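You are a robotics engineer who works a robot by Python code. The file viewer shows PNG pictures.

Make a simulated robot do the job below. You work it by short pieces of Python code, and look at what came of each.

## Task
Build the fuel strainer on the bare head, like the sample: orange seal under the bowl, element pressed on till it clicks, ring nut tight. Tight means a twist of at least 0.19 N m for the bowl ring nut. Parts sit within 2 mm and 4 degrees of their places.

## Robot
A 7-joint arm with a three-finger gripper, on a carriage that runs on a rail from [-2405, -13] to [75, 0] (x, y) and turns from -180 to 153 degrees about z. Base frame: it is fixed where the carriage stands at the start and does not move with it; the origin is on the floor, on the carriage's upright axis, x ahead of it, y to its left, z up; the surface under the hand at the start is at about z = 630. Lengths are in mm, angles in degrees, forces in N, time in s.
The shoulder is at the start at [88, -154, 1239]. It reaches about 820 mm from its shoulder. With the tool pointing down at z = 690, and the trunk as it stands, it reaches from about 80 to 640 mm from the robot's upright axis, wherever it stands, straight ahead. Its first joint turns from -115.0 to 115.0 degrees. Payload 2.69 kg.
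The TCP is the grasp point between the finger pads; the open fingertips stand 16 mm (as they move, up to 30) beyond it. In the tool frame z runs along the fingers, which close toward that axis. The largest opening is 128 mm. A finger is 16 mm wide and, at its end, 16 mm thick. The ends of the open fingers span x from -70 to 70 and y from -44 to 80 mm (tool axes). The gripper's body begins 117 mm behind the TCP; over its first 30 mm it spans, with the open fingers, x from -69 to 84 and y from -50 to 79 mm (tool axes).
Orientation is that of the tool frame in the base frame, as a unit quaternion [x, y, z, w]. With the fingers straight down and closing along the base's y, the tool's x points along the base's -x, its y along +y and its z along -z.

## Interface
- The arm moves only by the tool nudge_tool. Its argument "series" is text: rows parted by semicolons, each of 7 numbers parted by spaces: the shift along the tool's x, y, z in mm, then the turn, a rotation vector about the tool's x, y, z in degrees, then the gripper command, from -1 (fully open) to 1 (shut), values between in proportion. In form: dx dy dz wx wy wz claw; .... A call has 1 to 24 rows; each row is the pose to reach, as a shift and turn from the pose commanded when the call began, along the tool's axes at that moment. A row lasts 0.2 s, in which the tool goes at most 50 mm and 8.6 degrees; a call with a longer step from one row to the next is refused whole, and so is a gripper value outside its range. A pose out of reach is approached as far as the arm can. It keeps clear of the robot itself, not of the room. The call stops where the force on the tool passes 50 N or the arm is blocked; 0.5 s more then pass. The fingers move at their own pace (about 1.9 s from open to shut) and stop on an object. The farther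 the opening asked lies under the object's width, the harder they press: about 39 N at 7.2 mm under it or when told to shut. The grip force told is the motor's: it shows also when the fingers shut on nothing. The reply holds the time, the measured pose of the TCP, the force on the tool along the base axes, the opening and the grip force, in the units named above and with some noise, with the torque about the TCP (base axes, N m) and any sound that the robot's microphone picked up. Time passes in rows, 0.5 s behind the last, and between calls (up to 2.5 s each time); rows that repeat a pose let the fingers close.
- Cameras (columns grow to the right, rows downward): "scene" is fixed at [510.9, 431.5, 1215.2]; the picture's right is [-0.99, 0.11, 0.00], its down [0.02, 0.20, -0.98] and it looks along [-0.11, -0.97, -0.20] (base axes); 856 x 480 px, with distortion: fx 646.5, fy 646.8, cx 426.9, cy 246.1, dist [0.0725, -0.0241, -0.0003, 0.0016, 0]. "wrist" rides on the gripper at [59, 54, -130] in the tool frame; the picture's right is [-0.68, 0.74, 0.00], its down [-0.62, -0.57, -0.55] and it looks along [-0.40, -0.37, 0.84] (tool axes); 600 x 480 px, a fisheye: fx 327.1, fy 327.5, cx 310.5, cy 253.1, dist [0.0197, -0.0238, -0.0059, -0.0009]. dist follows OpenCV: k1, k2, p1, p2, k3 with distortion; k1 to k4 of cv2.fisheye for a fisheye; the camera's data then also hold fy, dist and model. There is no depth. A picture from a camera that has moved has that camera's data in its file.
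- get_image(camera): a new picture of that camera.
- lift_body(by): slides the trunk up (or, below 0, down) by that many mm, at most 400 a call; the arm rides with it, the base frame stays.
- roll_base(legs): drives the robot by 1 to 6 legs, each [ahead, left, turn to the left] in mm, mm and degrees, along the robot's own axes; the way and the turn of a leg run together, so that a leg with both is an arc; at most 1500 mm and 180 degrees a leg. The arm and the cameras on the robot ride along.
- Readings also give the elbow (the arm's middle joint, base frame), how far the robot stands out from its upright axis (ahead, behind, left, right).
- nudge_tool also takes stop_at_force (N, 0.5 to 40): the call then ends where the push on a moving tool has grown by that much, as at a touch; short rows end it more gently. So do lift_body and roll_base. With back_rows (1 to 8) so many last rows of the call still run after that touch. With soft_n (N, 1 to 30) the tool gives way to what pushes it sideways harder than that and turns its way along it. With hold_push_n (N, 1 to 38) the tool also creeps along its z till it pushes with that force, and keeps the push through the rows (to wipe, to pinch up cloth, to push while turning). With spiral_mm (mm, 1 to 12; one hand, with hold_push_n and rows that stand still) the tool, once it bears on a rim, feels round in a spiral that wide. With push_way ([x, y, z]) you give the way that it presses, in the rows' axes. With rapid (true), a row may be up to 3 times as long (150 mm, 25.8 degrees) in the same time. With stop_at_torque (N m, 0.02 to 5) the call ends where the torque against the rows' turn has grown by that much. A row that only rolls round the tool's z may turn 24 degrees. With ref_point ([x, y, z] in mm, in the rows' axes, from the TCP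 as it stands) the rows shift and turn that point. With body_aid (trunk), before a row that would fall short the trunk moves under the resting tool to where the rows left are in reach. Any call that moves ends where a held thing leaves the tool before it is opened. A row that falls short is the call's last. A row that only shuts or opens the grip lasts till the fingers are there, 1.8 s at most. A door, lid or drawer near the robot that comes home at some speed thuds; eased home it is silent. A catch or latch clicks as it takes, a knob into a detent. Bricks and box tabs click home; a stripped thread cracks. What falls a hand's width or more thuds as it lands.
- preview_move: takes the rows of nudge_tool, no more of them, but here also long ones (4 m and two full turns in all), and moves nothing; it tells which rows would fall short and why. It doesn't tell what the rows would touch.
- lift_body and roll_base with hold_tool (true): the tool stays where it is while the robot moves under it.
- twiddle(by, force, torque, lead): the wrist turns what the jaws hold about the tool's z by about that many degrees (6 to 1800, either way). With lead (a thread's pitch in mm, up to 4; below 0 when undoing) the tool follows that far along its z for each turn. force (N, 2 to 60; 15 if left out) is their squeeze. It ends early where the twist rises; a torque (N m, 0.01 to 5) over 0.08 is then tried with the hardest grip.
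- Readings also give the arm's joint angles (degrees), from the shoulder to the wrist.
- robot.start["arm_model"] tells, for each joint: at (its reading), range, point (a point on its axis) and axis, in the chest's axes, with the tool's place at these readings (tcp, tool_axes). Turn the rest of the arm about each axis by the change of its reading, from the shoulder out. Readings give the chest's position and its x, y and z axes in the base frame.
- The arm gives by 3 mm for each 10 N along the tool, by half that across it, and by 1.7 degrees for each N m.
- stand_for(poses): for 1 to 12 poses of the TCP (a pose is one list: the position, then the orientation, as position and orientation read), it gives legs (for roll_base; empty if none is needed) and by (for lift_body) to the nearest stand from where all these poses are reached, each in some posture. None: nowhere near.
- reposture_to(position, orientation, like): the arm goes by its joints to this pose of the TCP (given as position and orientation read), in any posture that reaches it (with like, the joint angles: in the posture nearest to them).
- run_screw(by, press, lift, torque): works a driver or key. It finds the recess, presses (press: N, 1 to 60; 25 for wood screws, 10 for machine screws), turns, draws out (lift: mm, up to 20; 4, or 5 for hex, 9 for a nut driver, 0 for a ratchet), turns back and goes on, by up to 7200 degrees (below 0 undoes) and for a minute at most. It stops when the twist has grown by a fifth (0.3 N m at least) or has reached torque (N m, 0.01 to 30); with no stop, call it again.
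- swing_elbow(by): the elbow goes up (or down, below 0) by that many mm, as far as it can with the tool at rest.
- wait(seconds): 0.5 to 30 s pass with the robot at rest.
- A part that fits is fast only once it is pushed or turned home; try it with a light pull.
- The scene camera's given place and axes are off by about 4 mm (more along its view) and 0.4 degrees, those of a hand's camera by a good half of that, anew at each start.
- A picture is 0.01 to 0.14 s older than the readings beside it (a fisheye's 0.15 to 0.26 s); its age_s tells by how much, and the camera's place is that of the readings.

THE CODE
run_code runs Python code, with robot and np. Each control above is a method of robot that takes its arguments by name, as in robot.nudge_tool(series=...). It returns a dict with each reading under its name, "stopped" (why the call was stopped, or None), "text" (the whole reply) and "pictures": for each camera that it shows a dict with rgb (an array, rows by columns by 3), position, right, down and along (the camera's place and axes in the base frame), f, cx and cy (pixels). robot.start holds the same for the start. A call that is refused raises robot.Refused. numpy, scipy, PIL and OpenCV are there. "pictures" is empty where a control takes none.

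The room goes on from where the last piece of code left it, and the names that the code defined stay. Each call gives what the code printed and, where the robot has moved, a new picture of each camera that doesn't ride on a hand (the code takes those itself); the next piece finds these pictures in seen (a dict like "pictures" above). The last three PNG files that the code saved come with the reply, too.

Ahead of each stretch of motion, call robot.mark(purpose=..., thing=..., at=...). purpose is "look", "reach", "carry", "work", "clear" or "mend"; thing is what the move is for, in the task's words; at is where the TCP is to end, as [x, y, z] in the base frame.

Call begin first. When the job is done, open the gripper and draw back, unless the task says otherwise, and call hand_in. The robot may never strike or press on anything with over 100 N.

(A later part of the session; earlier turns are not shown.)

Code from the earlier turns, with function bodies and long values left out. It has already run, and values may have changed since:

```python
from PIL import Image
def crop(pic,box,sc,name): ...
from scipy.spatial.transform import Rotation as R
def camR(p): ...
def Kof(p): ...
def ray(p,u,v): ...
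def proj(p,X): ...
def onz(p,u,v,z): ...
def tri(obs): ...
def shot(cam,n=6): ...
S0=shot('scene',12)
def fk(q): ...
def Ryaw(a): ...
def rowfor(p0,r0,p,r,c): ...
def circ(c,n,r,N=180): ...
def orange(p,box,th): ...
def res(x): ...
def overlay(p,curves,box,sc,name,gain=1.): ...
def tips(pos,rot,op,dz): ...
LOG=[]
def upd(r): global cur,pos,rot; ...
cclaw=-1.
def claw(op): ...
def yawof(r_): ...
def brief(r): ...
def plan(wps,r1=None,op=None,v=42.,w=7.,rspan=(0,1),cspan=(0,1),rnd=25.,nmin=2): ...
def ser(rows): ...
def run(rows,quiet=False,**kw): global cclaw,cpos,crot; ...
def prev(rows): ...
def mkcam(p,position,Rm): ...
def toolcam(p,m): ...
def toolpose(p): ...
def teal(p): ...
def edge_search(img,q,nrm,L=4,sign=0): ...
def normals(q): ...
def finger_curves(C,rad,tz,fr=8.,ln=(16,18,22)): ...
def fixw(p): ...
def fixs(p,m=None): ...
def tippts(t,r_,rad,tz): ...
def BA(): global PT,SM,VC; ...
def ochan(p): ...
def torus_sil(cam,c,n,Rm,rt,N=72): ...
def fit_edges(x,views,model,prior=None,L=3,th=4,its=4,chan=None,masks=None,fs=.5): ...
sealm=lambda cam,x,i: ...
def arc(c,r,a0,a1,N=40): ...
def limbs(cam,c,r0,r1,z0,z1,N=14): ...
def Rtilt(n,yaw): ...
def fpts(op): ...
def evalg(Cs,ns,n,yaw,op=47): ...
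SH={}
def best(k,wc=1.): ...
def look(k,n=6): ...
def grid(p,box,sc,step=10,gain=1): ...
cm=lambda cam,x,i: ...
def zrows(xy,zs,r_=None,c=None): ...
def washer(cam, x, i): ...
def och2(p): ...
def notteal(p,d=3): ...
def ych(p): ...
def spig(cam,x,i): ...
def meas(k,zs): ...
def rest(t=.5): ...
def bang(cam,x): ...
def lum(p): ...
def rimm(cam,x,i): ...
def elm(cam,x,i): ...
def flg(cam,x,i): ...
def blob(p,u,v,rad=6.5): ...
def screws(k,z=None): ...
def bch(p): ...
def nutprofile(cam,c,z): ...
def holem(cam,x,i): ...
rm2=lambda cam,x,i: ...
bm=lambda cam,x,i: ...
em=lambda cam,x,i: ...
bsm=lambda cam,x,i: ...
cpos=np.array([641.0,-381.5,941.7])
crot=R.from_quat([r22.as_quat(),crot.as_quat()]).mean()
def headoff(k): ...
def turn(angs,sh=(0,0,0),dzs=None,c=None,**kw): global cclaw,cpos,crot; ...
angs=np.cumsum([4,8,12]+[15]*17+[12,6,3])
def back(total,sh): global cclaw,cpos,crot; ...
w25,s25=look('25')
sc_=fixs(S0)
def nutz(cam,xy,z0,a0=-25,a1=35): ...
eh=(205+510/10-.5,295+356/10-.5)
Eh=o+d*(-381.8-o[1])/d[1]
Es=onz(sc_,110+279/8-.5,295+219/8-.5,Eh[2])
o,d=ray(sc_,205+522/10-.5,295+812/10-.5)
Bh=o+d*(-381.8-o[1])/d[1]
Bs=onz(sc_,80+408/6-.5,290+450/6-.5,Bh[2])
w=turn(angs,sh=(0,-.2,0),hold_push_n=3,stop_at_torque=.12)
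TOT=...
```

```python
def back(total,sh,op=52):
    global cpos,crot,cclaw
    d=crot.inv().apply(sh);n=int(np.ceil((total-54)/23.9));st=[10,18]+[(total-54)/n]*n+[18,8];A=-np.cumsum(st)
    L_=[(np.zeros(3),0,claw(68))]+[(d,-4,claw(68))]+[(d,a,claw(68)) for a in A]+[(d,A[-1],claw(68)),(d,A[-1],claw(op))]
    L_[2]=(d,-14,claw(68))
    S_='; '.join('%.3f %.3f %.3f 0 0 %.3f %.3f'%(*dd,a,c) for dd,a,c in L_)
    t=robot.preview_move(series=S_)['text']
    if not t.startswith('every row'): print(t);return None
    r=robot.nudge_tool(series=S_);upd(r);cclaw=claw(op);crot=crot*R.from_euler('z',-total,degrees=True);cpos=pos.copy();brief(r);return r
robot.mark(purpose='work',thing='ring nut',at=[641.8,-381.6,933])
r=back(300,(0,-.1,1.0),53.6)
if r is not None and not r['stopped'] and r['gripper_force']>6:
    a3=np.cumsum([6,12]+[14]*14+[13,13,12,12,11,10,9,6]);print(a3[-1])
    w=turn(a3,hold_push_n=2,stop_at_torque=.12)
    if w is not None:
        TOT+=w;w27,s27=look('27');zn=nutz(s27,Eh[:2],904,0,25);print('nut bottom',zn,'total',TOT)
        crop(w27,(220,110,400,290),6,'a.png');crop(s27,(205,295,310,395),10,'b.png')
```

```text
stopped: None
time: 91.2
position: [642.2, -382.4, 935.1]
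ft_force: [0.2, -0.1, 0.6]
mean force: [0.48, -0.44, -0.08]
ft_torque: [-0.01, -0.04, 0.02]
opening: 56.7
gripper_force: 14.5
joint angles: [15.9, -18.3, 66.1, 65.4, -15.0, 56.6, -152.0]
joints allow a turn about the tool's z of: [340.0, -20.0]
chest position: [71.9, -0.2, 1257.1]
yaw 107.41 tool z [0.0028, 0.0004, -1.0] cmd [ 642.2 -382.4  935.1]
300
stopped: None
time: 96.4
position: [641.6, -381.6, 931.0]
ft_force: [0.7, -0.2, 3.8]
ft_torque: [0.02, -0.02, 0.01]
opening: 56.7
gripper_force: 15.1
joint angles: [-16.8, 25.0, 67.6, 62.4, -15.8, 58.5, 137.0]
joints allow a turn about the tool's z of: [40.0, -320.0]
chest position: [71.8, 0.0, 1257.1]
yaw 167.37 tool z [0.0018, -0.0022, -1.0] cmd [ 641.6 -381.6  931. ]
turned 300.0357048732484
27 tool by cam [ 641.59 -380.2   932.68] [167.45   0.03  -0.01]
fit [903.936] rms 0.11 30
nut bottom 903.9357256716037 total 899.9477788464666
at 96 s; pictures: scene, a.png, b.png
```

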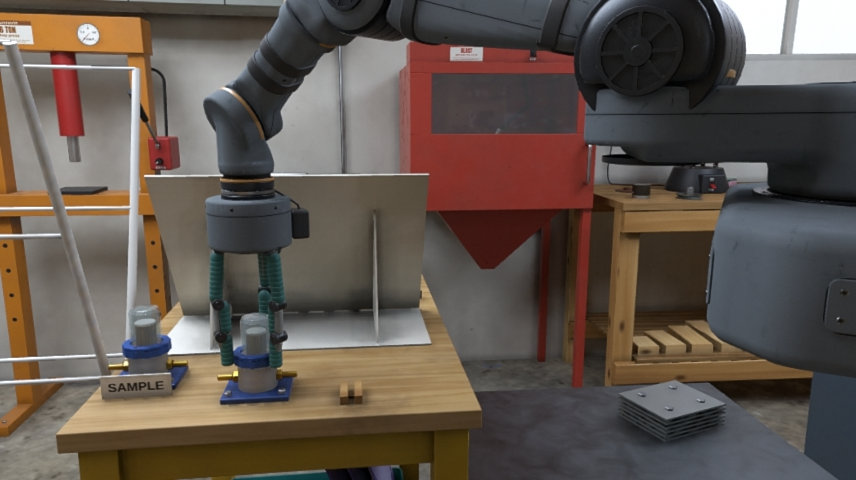

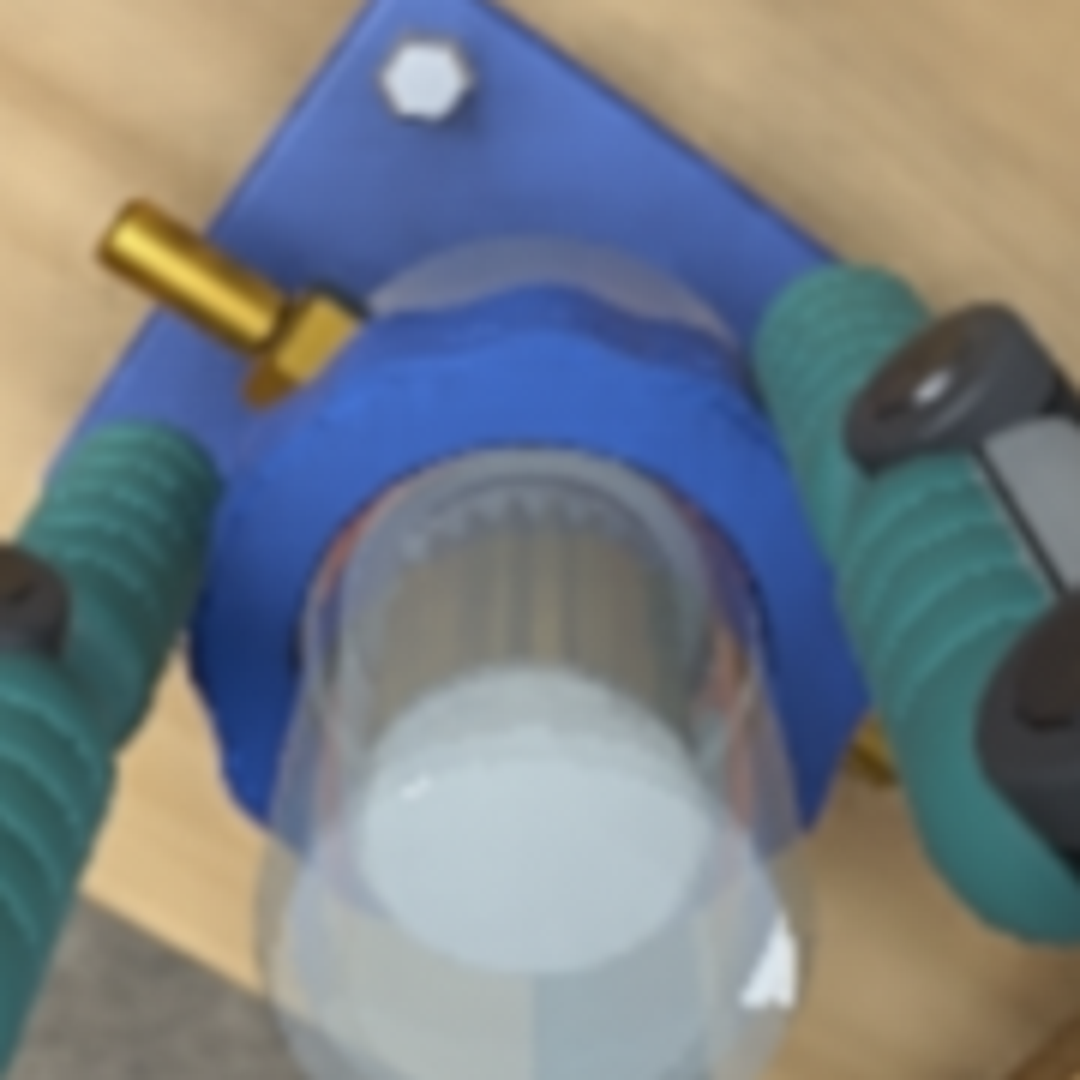

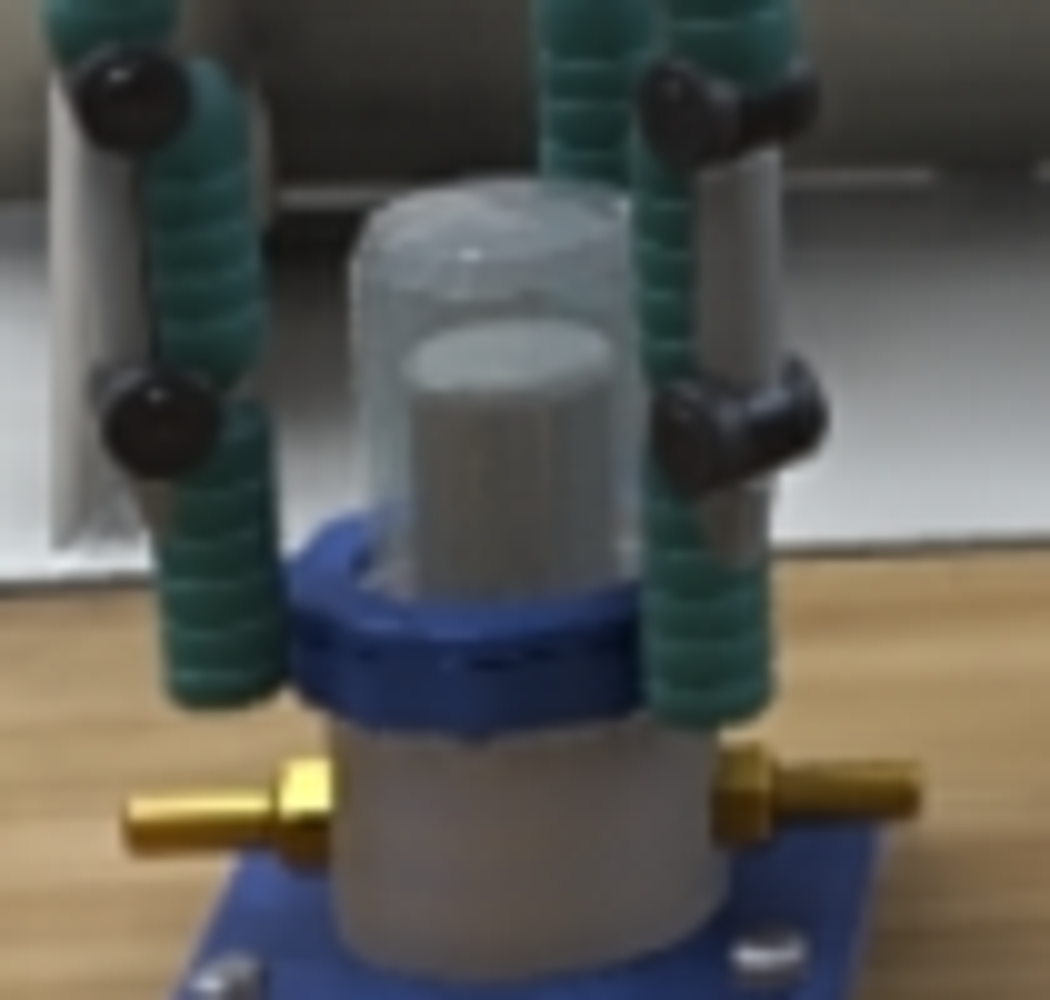

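```python
robot.mark(purpose='work',thing='ring nut',at=[641.8,-381.6,932])
r=back(300,(0,0,1.2),53.6)
if r is not None and not r['stopped'] and r['gripper_force']>6:
    a4=np.cumsum([4]+[8]*23);print(a4[-1])
    w=turn(a4,dzs=a4/360*2,stop_at_torque=.11)
    if w is not None:
        TOT+=w;w28,s28=look('28');zn=nutz(s28,Eh[:2],903,0,25);print('nut bottom',zn,'total',TOT)
        crop(w28,(220,110,400,290),6,'a.png');crop(s28,(205,295,310,395),10,'b.png')
```

```text
stopped: None
time: 101.8
position: [642.3, -380.7, 934.2]
ft_force: [-0.1, -1.5, 3.1]
mean force: [0.03, -0.28, 0.63]
ft_torque: [0.01, 0.0, 0.05]
opening: 56.7
gripper_force: 14.4
joint angles: [15.8, -18.2, 66.4, 65.0, -15.3, 56.8, -151.9]
joints allow a turn about the tool's z of: [340.0, -20.0]
chest position: [71.7, -0.3, 1257.1]
yaw 107.5 tool z [-0.0012, -0.0016, -1.0] cmd [ 642.3 -380.7  934.2]
188
stopped: stopped in row 24: the torque grew by the amount asked; the commanded pose is now the measured one
time: 107.0
position: [642.3, -381.2, 933.4]
ft_force: [0.0, -0.8, -0.2]
ft_torque: [0.01, 0.05, -0.19]
opening: 56.7
gripper_force: 14.1
joint angles: [-1.4, 4.8, 65.1, 68.3, -14.3, 54.2, 19.0]
joints allow a turn about the tool's z of: [170.0, -190.0]
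chest position: [71.9, -0.2, 1257.0]
stopped in row 24: the torque grew by the amount asked; the commanded pose is now the measured one
yaw -68.65 tool z [0.0028, 0.0005, -1.0] cmd [ 642.3 -381.2  933.4]
turned 176.1497886785384
28 tool by cam [ 641.85 -381.54  932.68] [-68.66   0.04   0.09]
fit [903.044] rms 0.1 30
nut bottom 903.0443494740434 total 1076.097567525005
at 107 s; pictures: scene, a.png, b.png
```

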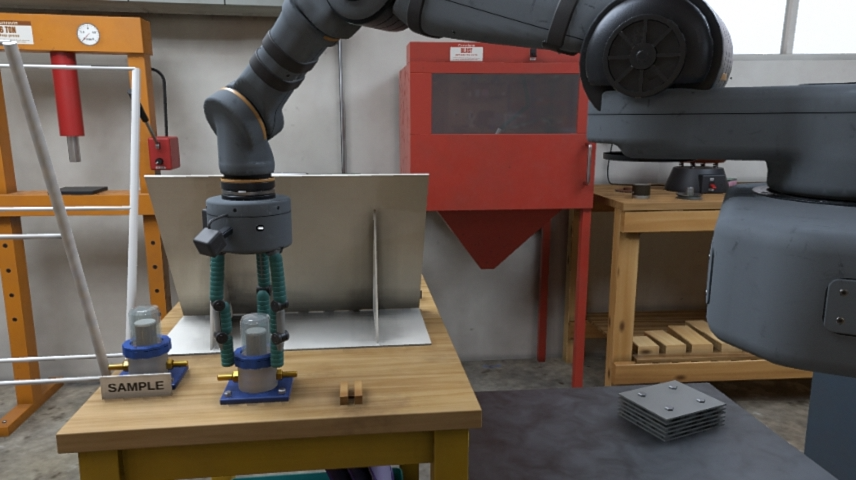

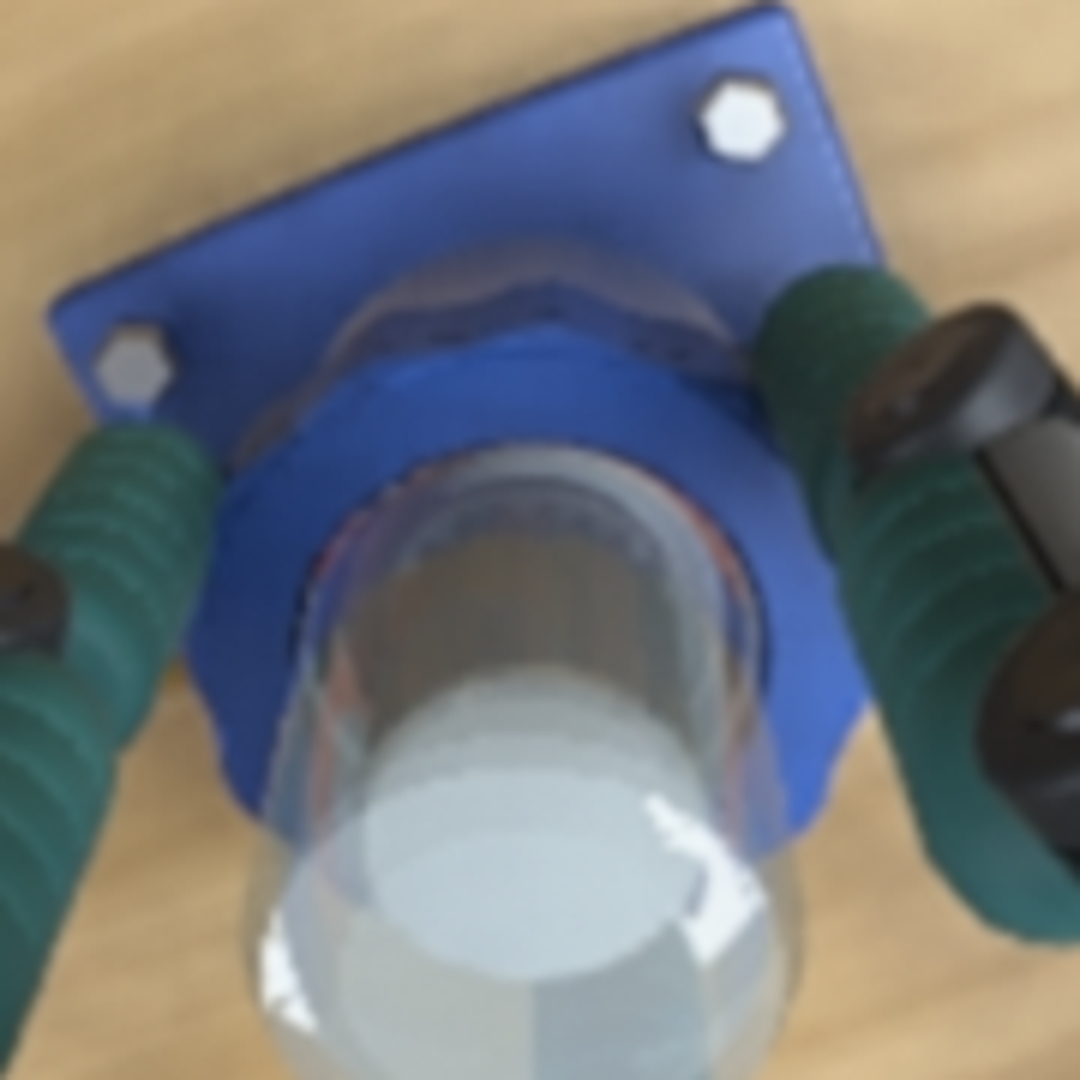

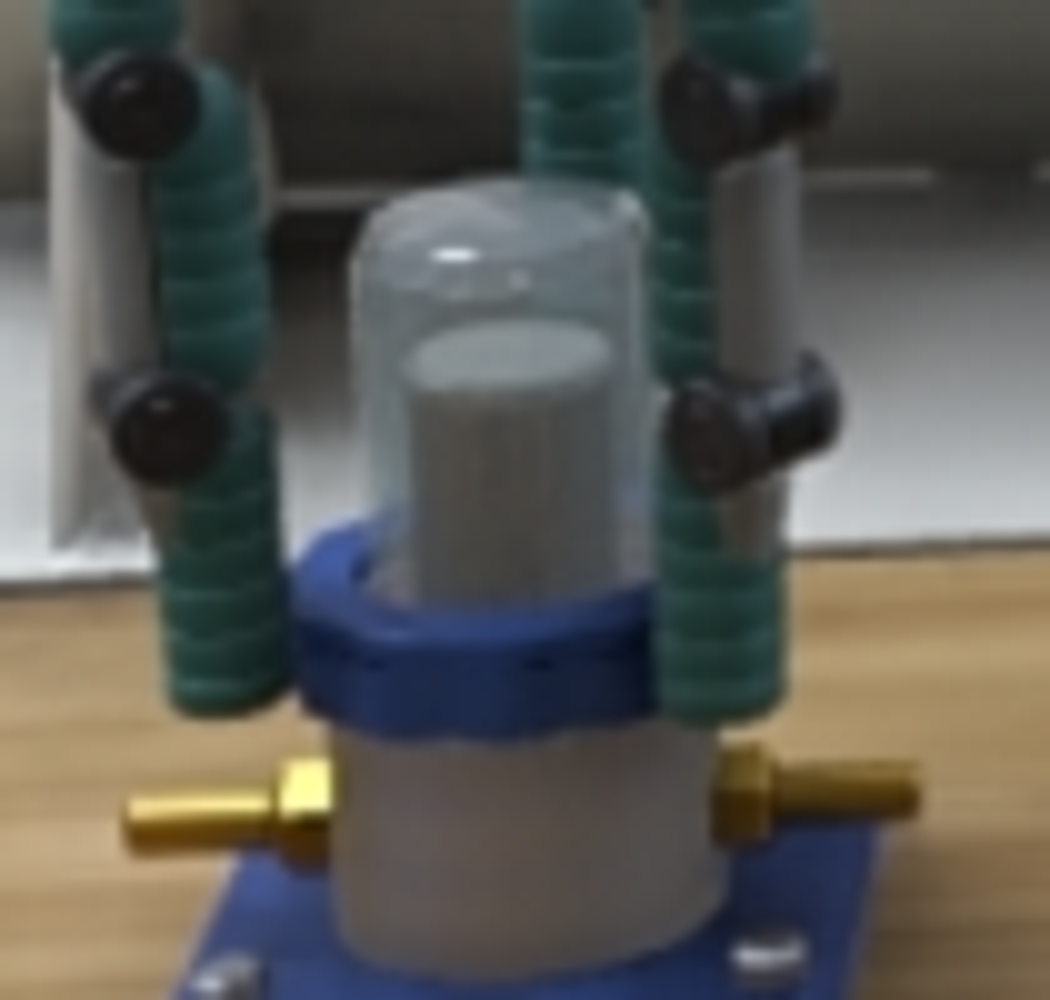

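```python
robot.mark(purpose='work',thing='ring nut',at=[642,-381.4,933])
w=turn([1,2,3,3],c=claw(51.5));TOT+=w
```

```text
stopped: None
time: 108.1
position: [642.3, -381.2, 933.4]
ft_force: [-2.7, 0.4, 0.1]
ft_torque: [-0.02, -0.01, 0.23]
opening: 56.7
gripper_force: 22.8
joint angles: [-1.7, 5.1, 65.3, 68.0, -14.4, 54.4, 21.1]
joints allow a turn about the tool's z of: [160.0, -200.0]
chest position: [71.5, -0.1, 1257.1]
yaw -70.88 tool z [0.0012, 0.0016, -1.0] cmd [ 642.3 -381.2  933.4]
turned 2.224303192796569
at 108 s; pictures: scene
```

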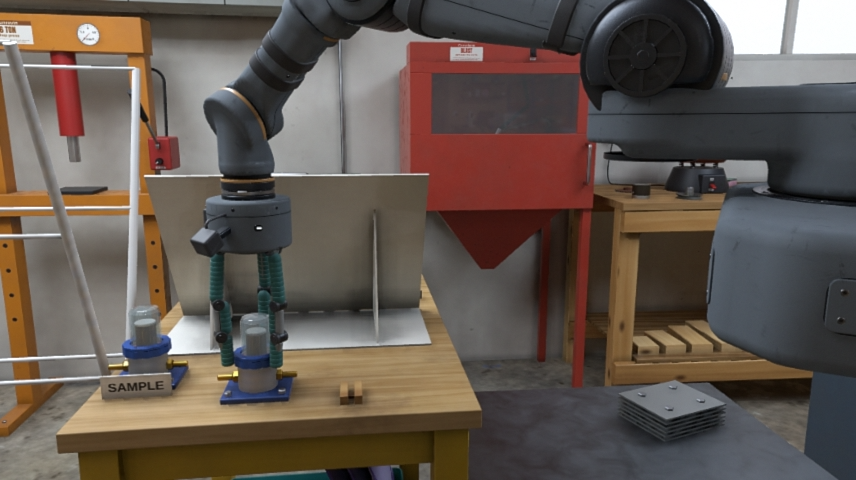

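```python
w=turn([1,2,3,3]);TOT+=w
```

```text
stopped: None
time: 109.0
position: [642.3, -381.2, 933.3]
ft_force: [-0.9, 1.3, -0.3]
ft_torque: [0.03, 0.05, 0.24]
opening: 56.7
gripper_force: 22.0
joint angles: [-2.0, 5.6, 65.2, 68.3, -14.3, 54.1, 23.7]
joints allow a turn about the tool's z of: [160.0, -200.0]
chest position: [71.9, -0.2, 1257.1]
yaw -73.58 tool z [0.0016, -0.0012, -1.0] cmd [ 642.3 -381.2  933.3]
turned 2.7039054061827414
at 109 s; pictures: scene
```

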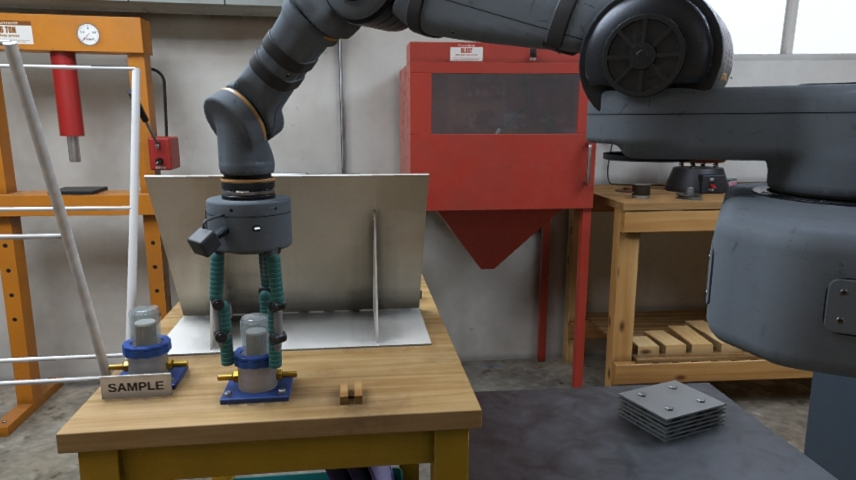

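```python
w=turn([1.5,3,4.5,6,6]);TOT+=w
rest()
w29,s29=look('29');print(nutz(s29,Eh[:2],903,0,25))
Image.fromarray(np.hstack([grid(SH[k]['W'],(240,140,380,280),4.8) for k in('28','29')])).save('a.png')
```

```text
stopped: None
time: 110.1
position: [642.3, -381.2, 933.3]
ft_force: [-0.3, -0.1, 1.6]
ft_torque: [0.01, 0.01, 0.31]
opening: 56.7
gripper_force: 22.6
joint angles: [-2.8, 6.6, 65.2, 68.3, -14.3, 54.1, 29.3]
joints allow a turn about the tool's z of: [150.0, -210.0]
chest position: [71.9, -0.2, 1257.1]
yaw -79.29 tool z [0.0015, -0.0013, -1.0] cmd [ 642.3 -381.2  933.3]
turned 5.708951985079736
stopped: None
time: 110.6
position: [642.3, -381.2, 933.3]
ft_force: [-0.1, -0.6, -0.3]
mean force: [-0.06, -0.35, 0.05]
ft_torque: [-0.03, 0.02, 0.31]
opening: 56.7
gripper_force: 22.4
joint angles: [-2.8, 6.6, 65.2, 68.3, -14.3, 54.1, 29.3]
chest position: [71.9, -0.2, 1257.1]
yaw -79.29 tool z [0.0015, -0.0013, -1.0] cmd [ 642.3 -381.2  933.3]
29 tool by cam [ 641.45 -381.61  934.11] [-79.22  -0.11   0.11]
fit [902.833] rms 0.31 30
902.832929138945
at 111 s; pictures: scene, a.png
```

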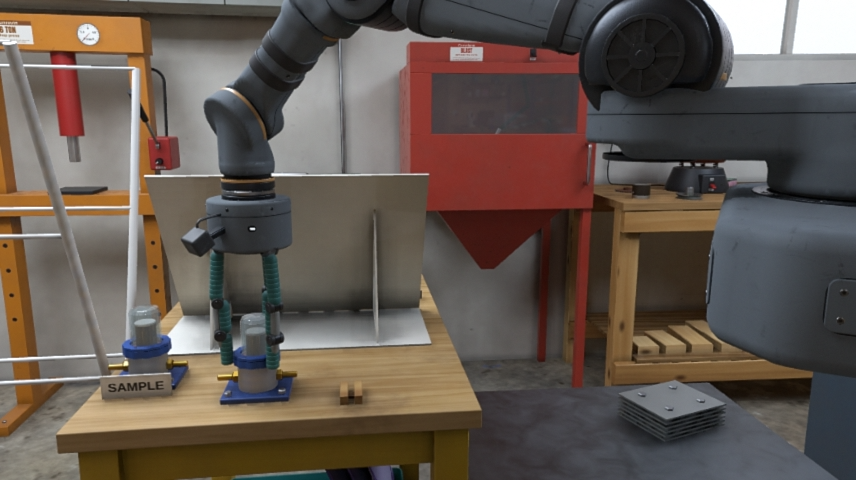

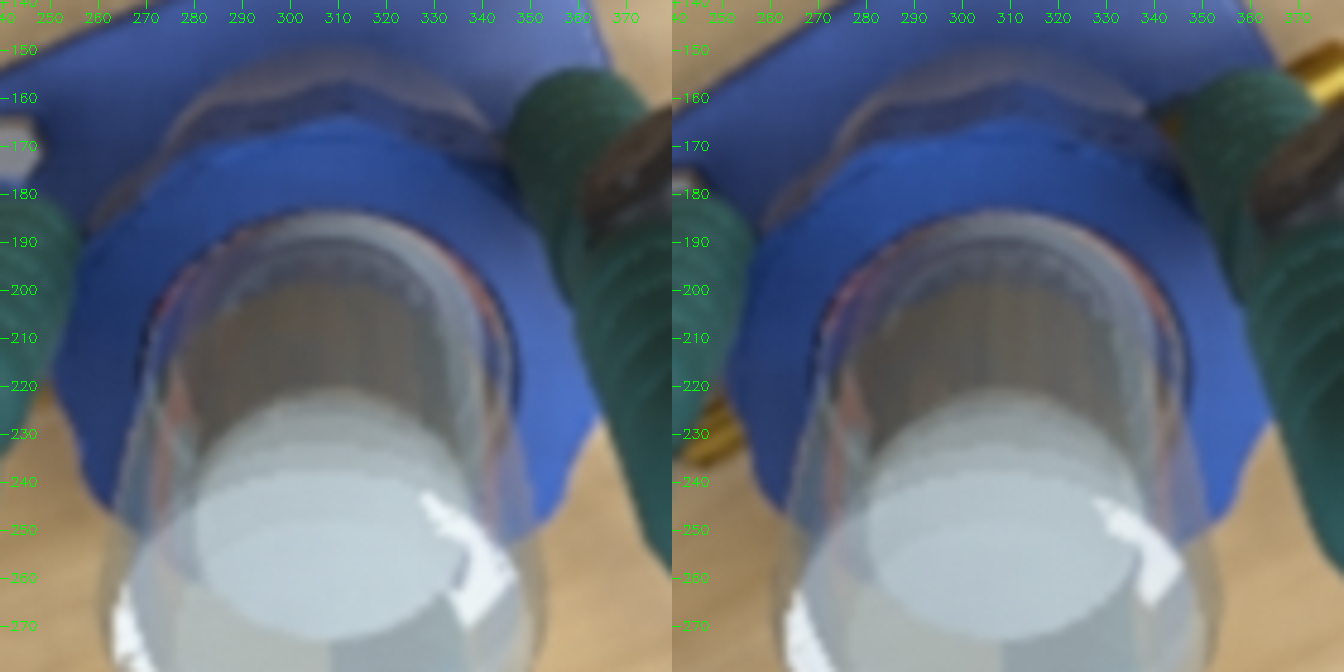

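```python
cpos=np.array([641.9,-381.4,933.5])
robot.mark(purpose='clear',thing='ring nut',at=[560,-340,1075])
rows=plan([[641.9,-381.4,1055],[560,-340,1075]],op=128,v=30,rnd=45)
n=len(rows)
rows=[(cpos.copy(),crot,claw(72))]+[(p_,r_,claw(72+(128-72)*(i+1)/n)) for i,(p_,r_,c_) in enumerate(rows)]
if prev(rows):
    run(rows)
    w30,s30=look('30');print(nutz(s30,Eh[:2],903))
    crop(w30,(0,0,600,480),2,'a.png');crop(s30,(90,290,310,415),6,'b.png')
    d=np.abs(s30['rgb'].astype(int)-S0['rgb']).sum(2);Image.fromarray(np.clip(d*2,0,255).astype(np.uint8)).save('c.png')
print([l['heard'] for l in LOG if 'heard' in l])
```

```text
10 every row is in reach
stopped: None
time: 113.5
position: [560.2, -342.5, 1075.2]
ft_force: [0.2, 0.1, 0.0]
ft_torque: [0.0, 0.02, 0.0]
opening: 127.3
gripper_force: 0.1
joint angles: [-3.5, 9.8, 32.2, 99.4, -15.1, 56.4, 26.9]
joints allow a turn about the tool's z of: [160.0, -210.0]
chest position: [72.0, -0.4, 1257.1]
yaw -80.02 tool z [0.0002, -0.0028, -1.0] cmd [ 560. -340. 1075.]
30 tool by cam [ 561.42 -341.86 1075.18] [-79.91  -0.11  -0.07]
fit [902.966] rms 0.16 30
902.9656800697163
['snap']
at 114 s; pictures: scene, a.png, b.png, c.png
```

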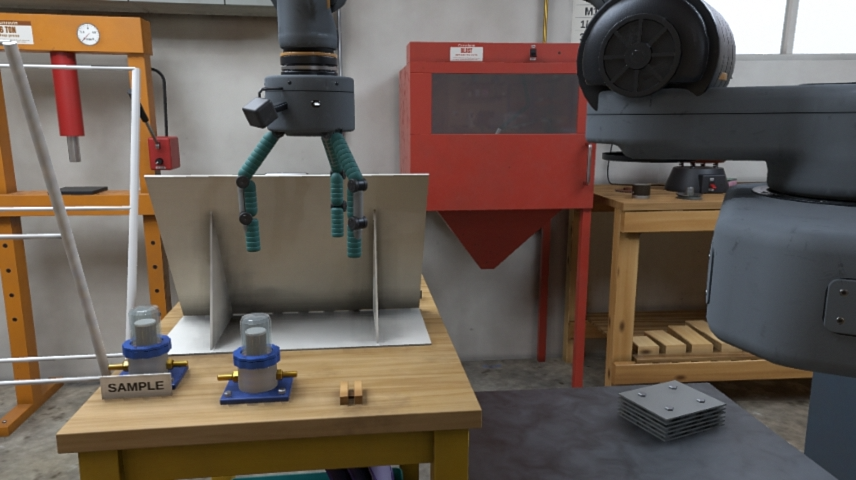

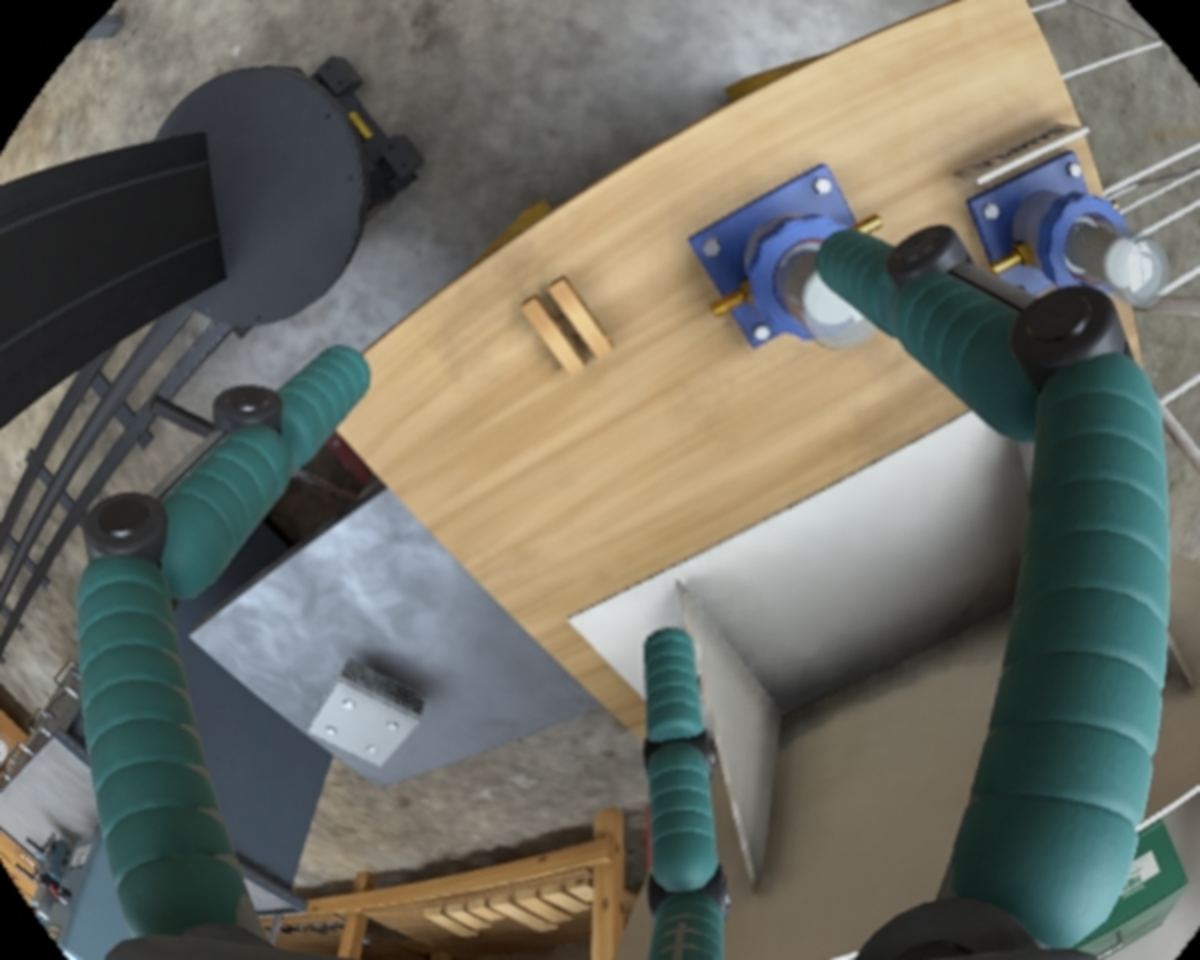

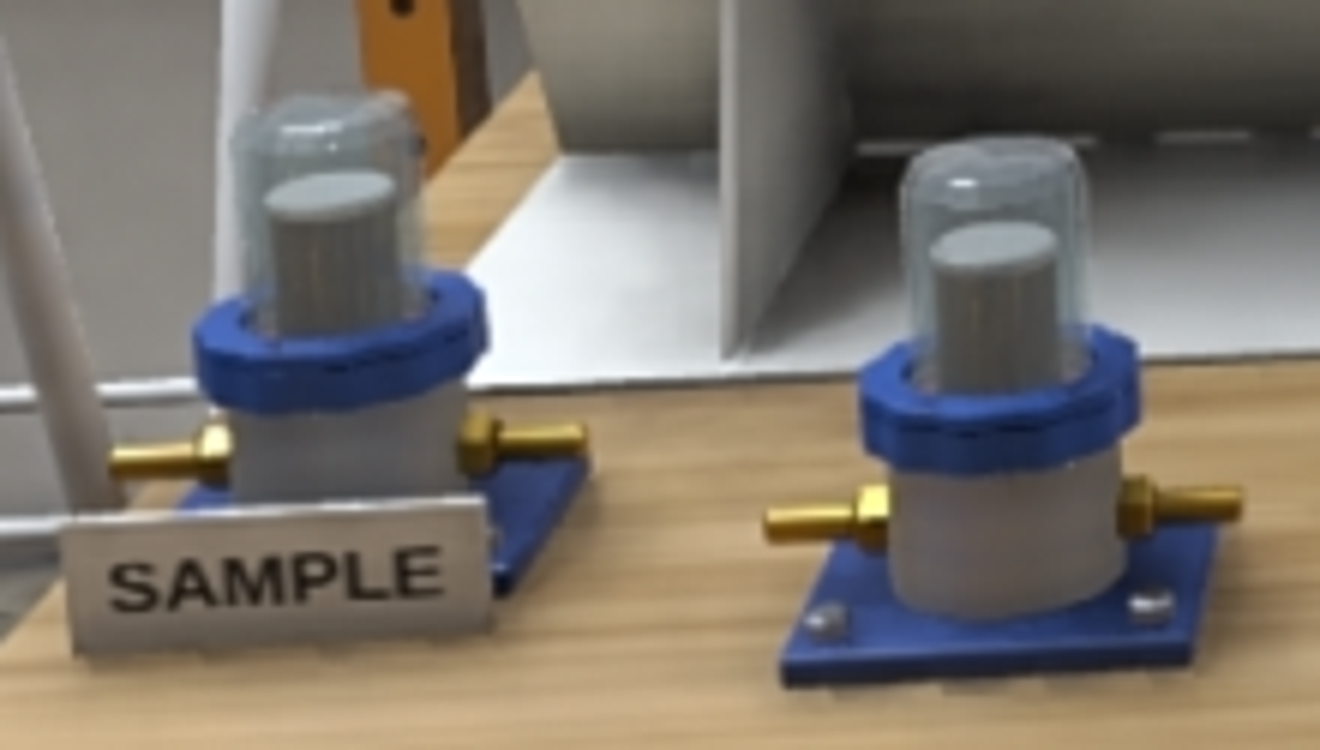

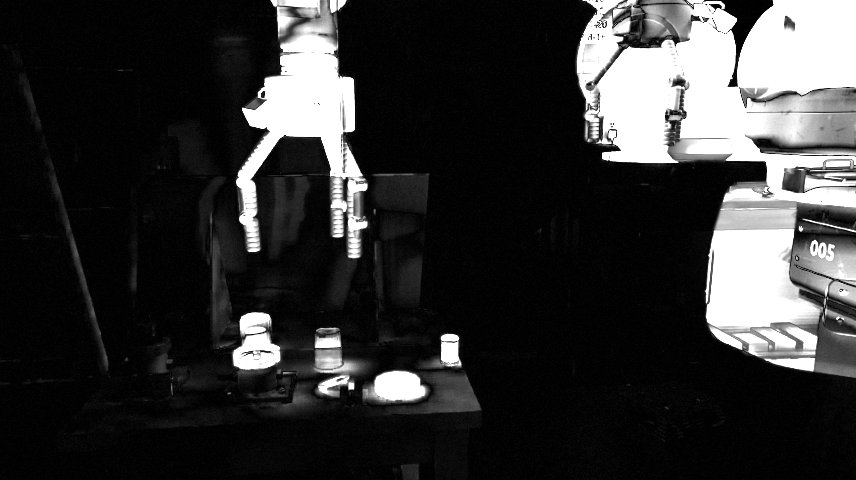

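Request:
hand_in()

```text
Handed in.
```

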